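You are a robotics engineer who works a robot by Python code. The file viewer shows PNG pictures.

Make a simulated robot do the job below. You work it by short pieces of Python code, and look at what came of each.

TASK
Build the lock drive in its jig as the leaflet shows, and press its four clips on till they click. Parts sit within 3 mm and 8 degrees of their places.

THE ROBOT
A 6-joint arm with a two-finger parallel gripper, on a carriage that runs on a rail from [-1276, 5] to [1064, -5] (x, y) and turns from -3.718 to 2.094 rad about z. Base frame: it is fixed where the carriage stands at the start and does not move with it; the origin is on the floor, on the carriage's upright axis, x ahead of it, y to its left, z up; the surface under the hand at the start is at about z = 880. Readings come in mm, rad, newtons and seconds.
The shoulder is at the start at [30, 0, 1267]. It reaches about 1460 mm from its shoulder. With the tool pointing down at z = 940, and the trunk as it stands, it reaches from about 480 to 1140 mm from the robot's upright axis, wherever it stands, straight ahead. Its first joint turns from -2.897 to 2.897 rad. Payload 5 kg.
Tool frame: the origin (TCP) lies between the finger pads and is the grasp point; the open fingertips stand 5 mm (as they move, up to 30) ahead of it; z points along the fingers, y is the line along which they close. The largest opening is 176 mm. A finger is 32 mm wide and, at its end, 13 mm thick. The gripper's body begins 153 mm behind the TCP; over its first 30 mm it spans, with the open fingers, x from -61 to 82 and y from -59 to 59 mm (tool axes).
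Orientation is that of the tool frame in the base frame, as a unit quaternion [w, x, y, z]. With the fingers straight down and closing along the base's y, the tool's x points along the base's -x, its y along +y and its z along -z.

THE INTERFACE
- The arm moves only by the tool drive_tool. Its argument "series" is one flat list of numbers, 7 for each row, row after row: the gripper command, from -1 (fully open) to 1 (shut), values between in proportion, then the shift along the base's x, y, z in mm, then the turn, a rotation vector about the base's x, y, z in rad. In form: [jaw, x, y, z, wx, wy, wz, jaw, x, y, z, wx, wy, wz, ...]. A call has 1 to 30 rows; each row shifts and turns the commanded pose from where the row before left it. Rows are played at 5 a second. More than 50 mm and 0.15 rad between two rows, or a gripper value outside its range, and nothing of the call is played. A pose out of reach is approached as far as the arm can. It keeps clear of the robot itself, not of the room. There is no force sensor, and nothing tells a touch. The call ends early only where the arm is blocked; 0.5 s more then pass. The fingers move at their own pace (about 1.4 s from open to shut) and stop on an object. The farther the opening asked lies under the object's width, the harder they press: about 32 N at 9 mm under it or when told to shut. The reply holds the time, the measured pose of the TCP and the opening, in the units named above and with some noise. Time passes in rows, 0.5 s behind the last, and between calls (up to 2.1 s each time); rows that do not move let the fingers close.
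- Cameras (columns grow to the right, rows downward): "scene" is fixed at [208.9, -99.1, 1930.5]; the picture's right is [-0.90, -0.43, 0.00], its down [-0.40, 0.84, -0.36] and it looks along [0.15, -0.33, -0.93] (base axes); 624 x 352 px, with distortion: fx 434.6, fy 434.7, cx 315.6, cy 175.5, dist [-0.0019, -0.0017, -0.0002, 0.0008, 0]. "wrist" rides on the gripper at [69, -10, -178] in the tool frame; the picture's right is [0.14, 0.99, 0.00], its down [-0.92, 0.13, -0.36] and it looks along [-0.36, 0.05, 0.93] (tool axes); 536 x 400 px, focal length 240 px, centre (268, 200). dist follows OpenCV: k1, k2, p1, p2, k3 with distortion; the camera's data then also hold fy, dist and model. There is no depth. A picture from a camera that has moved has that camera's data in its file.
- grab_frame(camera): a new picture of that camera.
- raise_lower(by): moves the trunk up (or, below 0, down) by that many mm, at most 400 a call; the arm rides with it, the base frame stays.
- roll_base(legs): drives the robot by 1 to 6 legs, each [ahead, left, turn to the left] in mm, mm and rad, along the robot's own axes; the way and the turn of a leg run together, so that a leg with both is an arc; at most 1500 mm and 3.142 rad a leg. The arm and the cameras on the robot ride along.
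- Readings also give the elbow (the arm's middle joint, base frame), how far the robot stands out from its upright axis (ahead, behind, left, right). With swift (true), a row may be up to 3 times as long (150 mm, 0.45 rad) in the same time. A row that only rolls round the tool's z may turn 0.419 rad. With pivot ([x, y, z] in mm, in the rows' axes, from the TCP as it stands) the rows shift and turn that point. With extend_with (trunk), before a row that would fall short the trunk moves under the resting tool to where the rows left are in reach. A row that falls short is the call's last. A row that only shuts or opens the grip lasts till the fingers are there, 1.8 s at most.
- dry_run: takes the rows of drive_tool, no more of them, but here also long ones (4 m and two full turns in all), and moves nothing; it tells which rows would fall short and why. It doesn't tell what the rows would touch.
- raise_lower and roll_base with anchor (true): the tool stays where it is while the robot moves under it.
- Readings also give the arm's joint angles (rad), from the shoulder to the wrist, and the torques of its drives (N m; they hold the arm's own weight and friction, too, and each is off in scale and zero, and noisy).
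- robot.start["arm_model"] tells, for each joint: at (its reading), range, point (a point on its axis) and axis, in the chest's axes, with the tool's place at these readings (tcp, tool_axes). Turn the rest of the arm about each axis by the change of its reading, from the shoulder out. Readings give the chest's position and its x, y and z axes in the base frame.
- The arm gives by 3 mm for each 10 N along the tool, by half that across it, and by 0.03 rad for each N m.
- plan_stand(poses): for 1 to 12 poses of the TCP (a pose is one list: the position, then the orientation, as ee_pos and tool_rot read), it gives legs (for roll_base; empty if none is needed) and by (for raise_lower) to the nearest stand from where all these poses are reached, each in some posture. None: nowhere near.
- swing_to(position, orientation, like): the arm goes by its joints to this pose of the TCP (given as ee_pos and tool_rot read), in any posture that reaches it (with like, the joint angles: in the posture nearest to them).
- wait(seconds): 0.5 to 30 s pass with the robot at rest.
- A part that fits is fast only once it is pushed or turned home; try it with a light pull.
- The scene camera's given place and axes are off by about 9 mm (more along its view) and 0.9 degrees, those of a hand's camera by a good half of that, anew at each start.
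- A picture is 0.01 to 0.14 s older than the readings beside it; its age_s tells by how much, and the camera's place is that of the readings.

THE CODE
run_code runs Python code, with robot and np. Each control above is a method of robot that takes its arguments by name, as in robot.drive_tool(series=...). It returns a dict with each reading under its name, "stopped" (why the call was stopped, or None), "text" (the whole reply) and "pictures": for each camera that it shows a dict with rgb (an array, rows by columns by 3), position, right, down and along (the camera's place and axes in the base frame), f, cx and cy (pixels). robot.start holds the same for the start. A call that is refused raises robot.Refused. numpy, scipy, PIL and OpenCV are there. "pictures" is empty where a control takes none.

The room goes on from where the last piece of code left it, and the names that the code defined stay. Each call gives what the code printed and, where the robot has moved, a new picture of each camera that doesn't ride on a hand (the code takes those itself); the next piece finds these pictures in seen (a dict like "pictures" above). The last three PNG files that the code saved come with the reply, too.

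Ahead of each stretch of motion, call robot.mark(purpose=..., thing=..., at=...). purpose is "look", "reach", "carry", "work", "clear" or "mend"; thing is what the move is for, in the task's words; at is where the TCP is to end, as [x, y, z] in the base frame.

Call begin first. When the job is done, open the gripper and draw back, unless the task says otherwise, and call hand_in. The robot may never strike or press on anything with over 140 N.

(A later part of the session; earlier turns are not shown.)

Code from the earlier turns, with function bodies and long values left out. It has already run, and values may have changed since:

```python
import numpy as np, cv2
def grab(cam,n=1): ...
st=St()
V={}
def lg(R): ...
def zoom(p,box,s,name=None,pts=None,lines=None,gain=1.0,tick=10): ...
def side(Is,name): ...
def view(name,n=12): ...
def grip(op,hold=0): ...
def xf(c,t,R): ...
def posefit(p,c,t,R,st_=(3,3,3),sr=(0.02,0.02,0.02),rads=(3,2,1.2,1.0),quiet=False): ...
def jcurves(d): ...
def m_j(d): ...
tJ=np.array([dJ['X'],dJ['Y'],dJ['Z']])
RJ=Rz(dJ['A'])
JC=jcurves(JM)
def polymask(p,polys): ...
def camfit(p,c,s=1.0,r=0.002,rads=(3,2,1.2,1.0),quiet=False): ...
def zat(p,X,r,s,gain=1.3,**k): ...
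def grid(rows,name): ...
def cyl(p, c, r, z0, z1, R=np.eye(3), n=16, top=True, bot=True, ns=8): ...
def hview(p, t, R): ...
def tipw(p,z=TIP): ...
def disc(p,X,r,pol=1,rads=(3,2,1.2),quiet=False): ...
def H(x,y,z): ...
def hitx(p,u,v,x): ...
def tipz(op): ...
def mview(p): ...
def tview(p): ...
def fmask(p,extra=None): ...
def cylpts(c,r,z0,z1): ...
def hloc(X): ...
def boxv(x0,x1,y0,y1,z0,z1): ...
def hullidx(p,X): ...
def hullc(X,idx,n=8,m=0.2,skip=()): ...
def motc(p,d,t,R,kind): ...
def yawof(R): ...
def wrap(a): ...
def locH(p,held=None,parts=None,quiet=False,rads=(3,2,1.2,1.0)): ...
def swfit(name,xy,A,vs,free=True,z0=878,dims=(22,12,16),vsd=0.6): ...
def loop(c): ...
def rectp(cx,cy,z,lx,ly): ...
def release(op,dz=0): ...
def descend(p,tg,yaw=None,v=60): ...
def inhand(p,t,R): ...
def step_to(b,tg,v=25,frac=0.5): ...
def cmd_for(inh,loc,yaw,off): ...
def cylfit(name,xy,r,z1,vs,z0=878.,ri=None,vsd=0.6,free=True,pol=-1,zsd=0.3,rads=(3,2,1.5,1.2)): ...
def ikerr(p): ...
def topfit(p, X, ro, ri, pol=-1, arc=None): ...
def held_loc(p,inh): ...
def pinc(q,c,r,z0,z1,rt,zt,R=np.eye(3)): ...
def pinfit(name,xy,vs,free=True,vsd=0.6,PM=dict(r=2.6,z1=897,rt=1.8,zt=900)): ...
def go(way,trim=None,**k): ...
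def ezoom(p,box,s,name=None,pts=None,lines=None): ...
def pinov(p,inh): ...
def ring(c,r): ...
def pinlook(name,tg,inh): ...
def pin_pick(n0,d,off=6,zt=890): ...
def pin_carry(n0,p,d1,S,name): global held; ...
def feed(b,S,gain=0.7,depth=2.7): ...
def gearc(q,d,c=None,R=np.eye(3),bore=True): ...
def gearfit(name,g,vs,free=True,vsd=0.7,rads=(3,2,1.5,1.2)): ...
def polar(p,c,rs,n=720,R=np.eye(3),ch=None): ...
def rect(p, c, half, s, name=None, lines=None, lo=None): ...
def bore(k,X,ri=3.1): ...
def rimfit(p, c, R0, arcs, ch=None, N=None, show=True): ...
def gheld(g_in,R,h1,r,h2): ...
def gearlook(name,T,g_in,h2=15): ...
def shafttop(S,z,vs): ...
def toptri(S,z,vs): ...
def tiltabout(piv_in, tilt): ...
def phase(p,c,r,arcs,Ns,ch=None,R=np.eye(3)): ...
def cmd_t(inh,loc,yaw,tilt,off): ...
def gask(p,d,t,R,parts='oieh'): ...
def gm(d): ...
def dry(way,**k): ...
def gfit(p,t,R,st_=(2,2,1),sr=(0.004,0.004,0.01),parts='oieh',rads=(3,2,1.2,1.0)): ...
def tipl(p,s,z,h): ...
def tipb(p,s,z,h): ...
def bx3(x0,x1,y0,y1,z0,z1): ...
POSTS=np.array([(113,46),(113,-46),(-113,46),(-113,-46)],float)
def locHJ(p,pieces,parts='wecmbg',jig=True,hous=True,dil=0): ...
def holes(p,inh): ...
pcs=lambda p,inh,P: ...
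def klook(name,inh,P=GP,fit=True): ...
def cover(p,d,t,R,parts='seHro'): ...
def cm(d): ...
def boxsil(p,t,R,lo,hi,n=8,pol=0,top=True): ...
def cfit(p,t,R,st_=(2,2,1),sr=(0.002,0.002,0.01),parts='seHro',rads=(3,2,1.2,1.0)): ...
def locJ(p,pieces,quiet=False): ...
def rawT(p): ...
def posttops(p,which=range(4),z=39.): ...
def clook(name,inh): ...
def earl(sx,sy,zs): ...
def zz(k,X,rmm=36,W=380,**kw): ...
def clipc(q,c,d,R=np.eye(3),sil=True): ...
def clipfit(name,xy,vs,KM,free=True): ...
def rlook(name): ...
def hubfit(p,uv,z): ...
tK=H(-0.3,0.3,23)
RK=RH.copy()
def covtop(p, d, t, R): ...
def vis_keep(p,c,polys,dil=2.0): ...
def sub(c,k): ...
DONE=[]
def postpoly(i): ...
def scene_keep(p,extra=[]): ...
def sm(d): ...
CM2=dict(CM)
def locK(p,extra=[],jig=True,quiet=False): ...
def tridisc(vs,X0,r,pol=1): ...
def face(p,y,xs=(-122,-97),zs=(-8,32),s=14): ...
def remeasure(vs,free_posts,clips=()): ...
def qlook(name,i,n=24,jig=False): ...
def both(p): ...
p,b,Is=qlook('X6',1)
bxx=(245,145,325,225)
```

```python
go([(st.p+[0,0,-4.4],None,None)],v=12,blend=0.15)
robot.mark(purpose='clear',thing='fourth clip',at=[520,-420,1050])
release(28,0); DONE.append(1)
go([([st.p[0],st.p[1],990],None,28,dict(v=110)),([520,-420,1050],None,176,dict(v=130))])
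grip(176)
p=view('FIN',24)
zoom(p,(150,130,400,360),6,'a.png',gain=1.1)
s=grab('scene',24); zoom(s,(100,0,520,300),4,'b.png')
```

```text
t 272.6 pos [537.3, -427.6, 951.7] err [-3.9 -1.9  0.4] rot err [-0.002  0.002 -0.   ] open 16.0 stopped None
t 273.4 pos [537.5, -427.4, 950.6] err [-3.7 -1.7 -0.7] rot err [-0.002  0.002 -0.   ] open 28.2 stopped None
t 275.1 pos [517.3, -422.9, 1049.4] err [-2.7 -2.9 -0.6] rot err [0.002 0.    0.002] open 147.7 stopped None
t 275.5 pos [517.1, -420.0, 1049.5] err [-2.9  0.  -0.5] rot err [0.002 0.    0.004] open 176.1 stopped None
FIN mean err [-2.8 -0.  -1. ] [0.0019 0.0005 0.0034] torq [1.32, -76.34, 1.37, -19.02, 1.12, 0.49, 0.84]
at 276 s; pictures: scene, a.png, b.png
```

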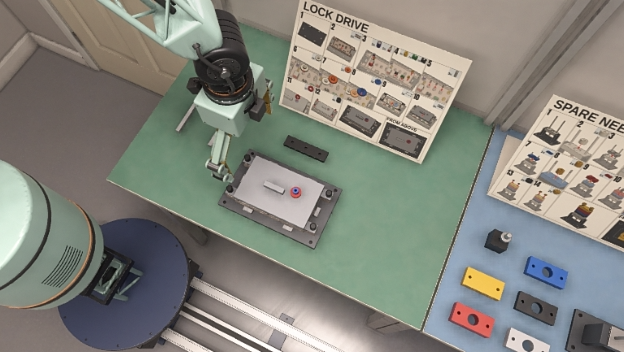

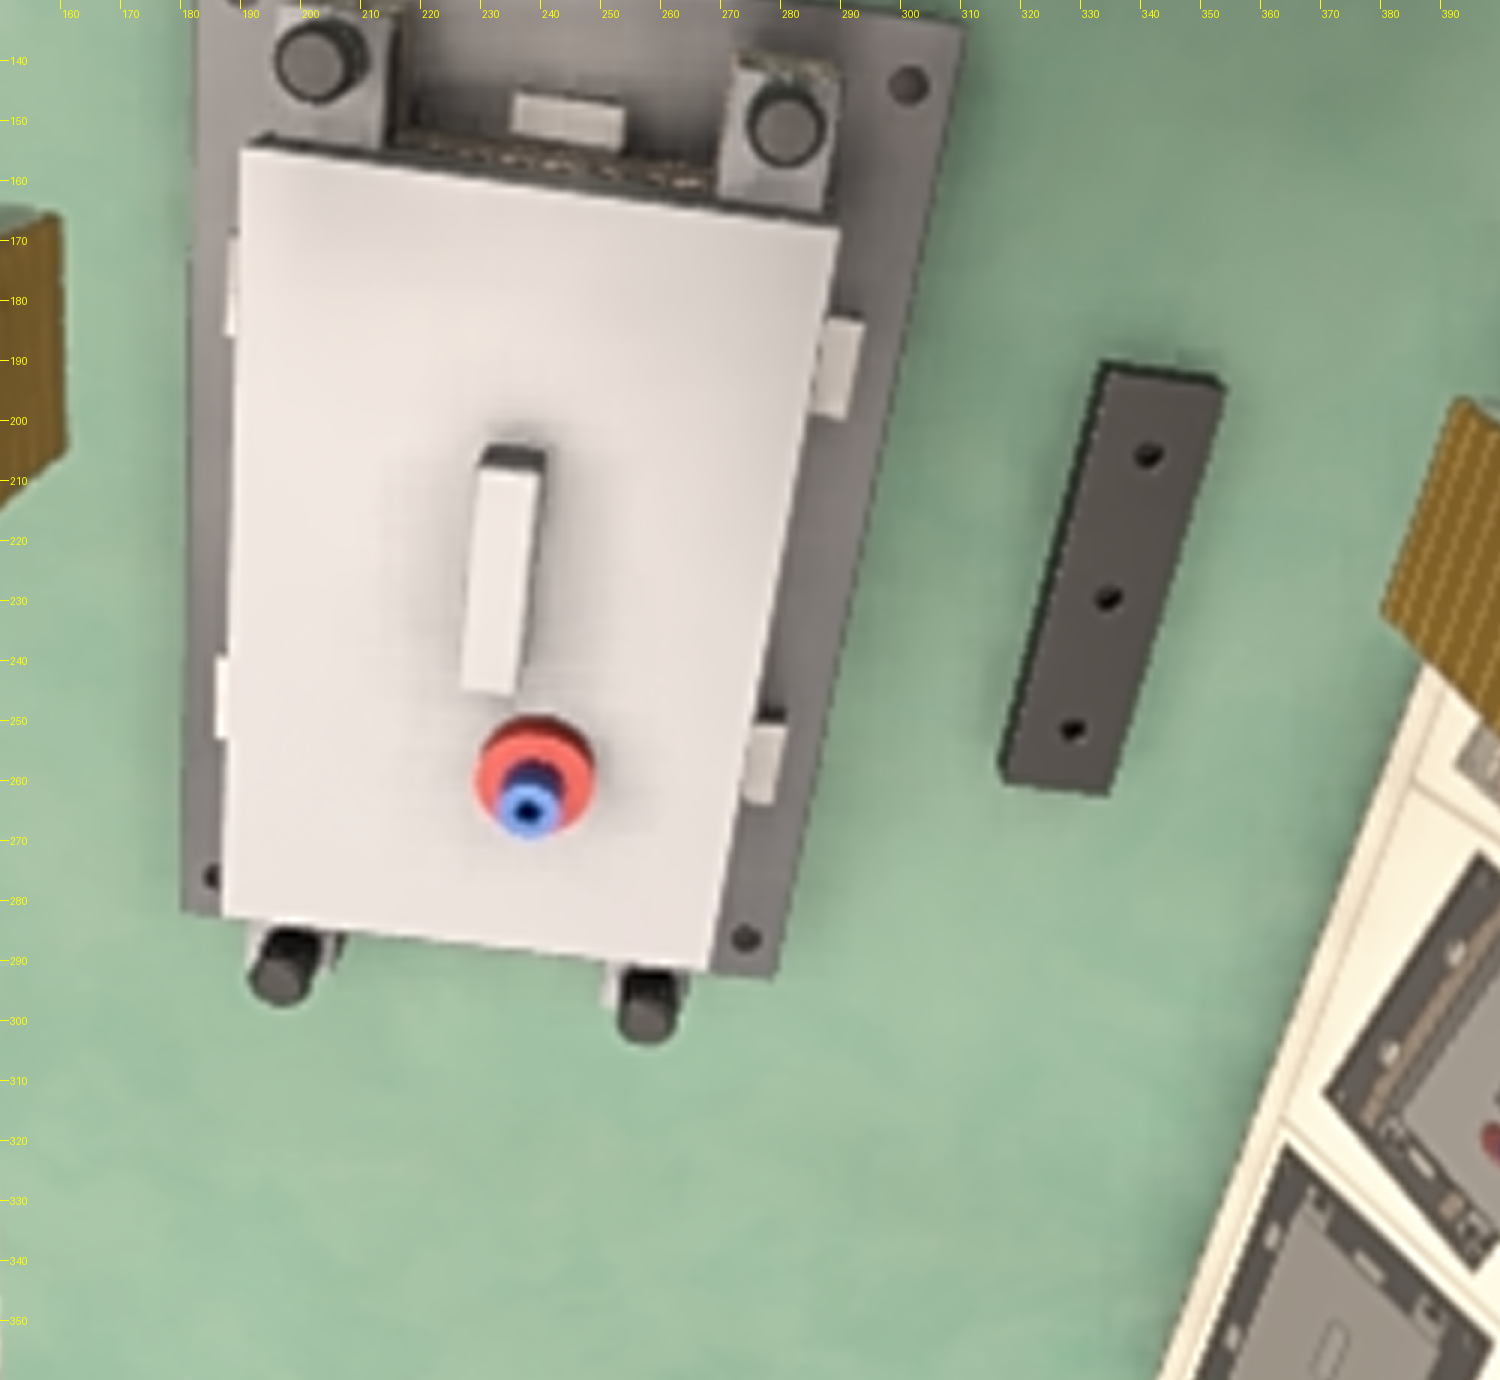

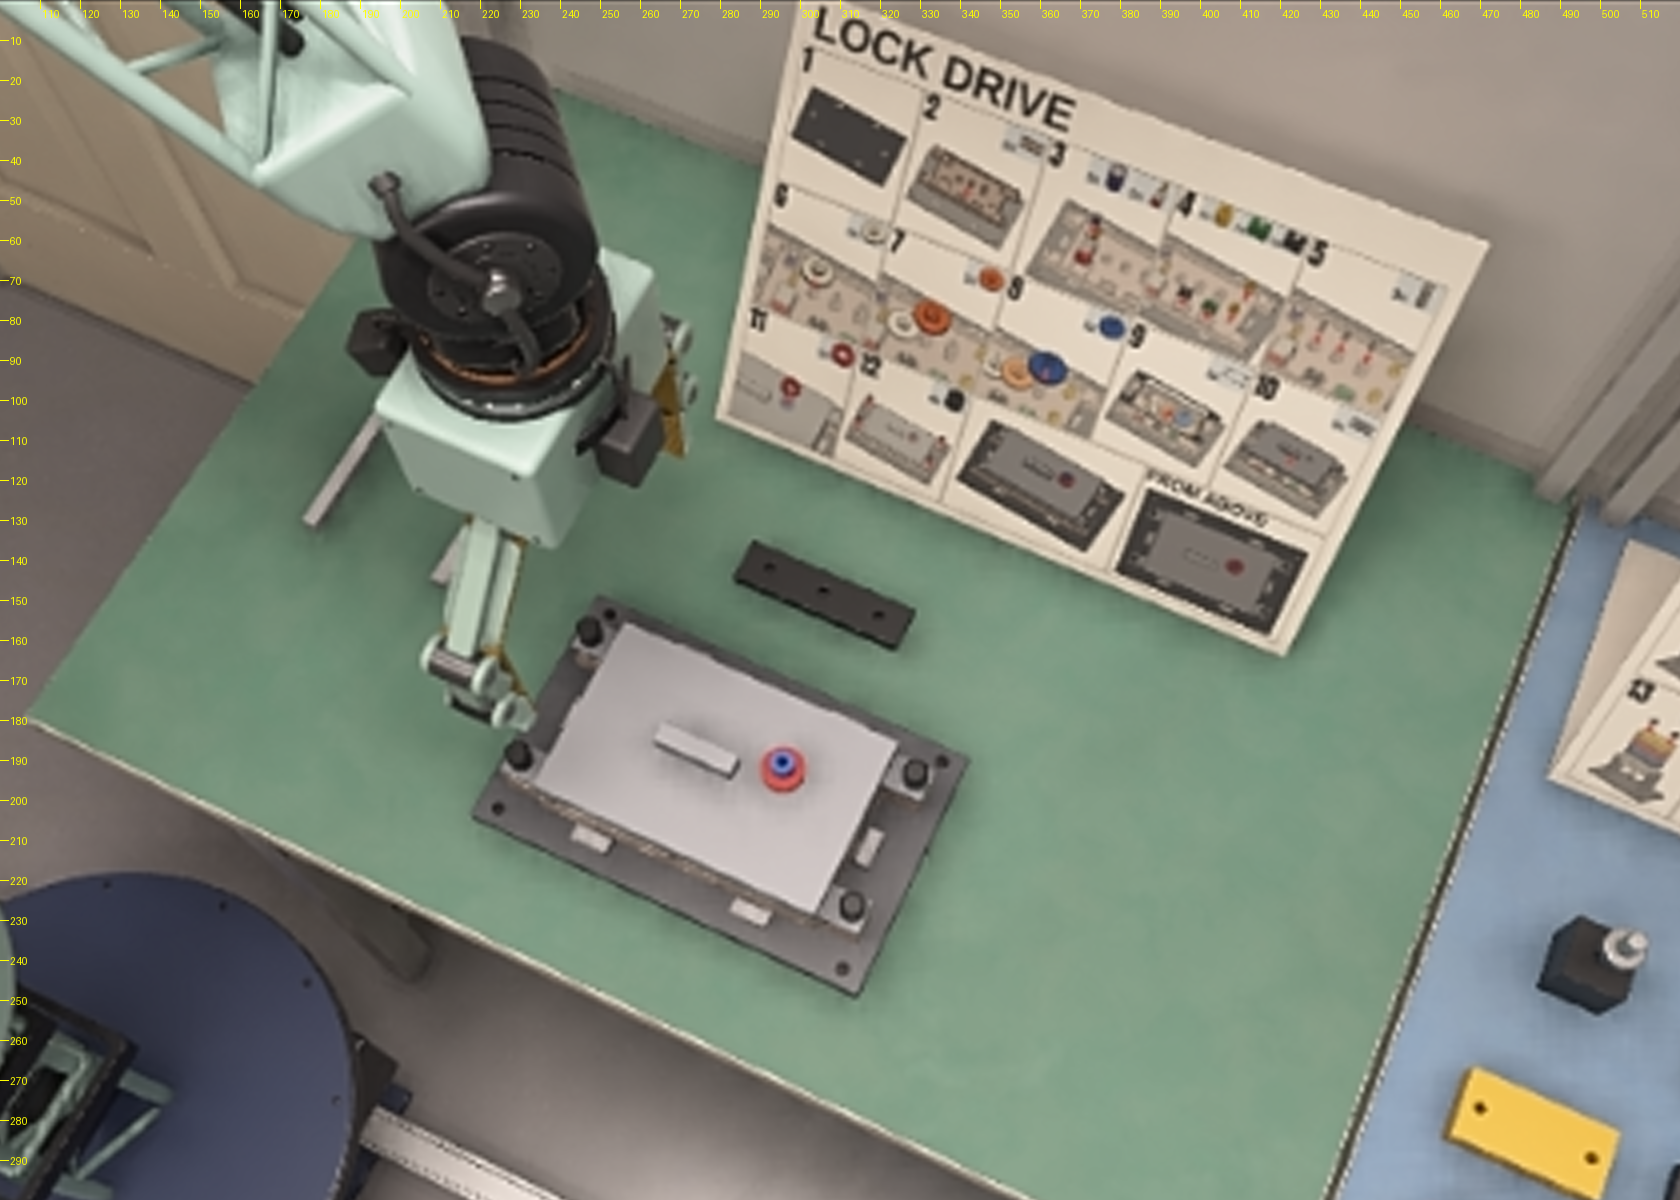

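```python
p=V['FIN']; rawT(p); fmask(p); k,kj=scene_keep(p)
camfit(p,sub(xf(JC,tJ,RJ),kj),2.0,0.0013)
ck=sub(covtop(p,CM2,np.zeros(3),np.eye(3)),k)
tk,Rk=posefit(p,ck,tK,RK,(2,2,2),(0.02,0.02,0.01)); print('cover vs jig centre',(tk-tJ).round(2),'rot',lg(Rk@RJ.T).round(4))
q=dict(p); q.pop('mask')
for i in range(4):
    X=tk+Rk@np.r_[POSTS[i],5.24+14.3]
    for it in range(2): X=disc(q,X,5.7,1,rads=(2,1.5,1.2),quiet=True)
    print('clip',i,(Rk.T@(X-tk))[:2].round(2))
X=tk+Rk@np.array([-39,-12,37.8]); X=disc(q,X,3.3,-1,quiet=True); print('hub',(Rk.T@(X-tk)).round(2))
X=tk+Rk@np.array([-39,-12,26.9]); X=disc(q,X,13.5,0,quiet=True); print('ring',(Rk.T@(X-tk)).round(2))
```

```text
n 139 / 140 mad 0.224 x=0.76(0.19) y=-1.01(0.24) z=-1.40(0.32) a=-0.0005(0.0012) b=0.0002(0.0011) c=0.0003(0.0007)
n 142 / 142 mad 0.167 x=-0.36(0.16) y=1.04(0.08) z=-0.54(0.29) a=0.0090(0.0076) b=0.0064(0.0024) c=0.0034(0.0009)
cover vs jig centre [ 0.01  1.33 23.19] rot [0.009  0.0064 0.0029]
clip 0 [112.95  46.4 ]
clip 1 [113.26 -46.22]
clip 2 [-110.8    44.66]
clip 3 [-111.18  -46.76]
hub [-39.88 -12.02  37.79]
ring [-40.46 -12.29  26.89]
at 276 s; pictures: none, as the robot has not moved
```

Request:
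hand_in()

```text
Handed in.
```

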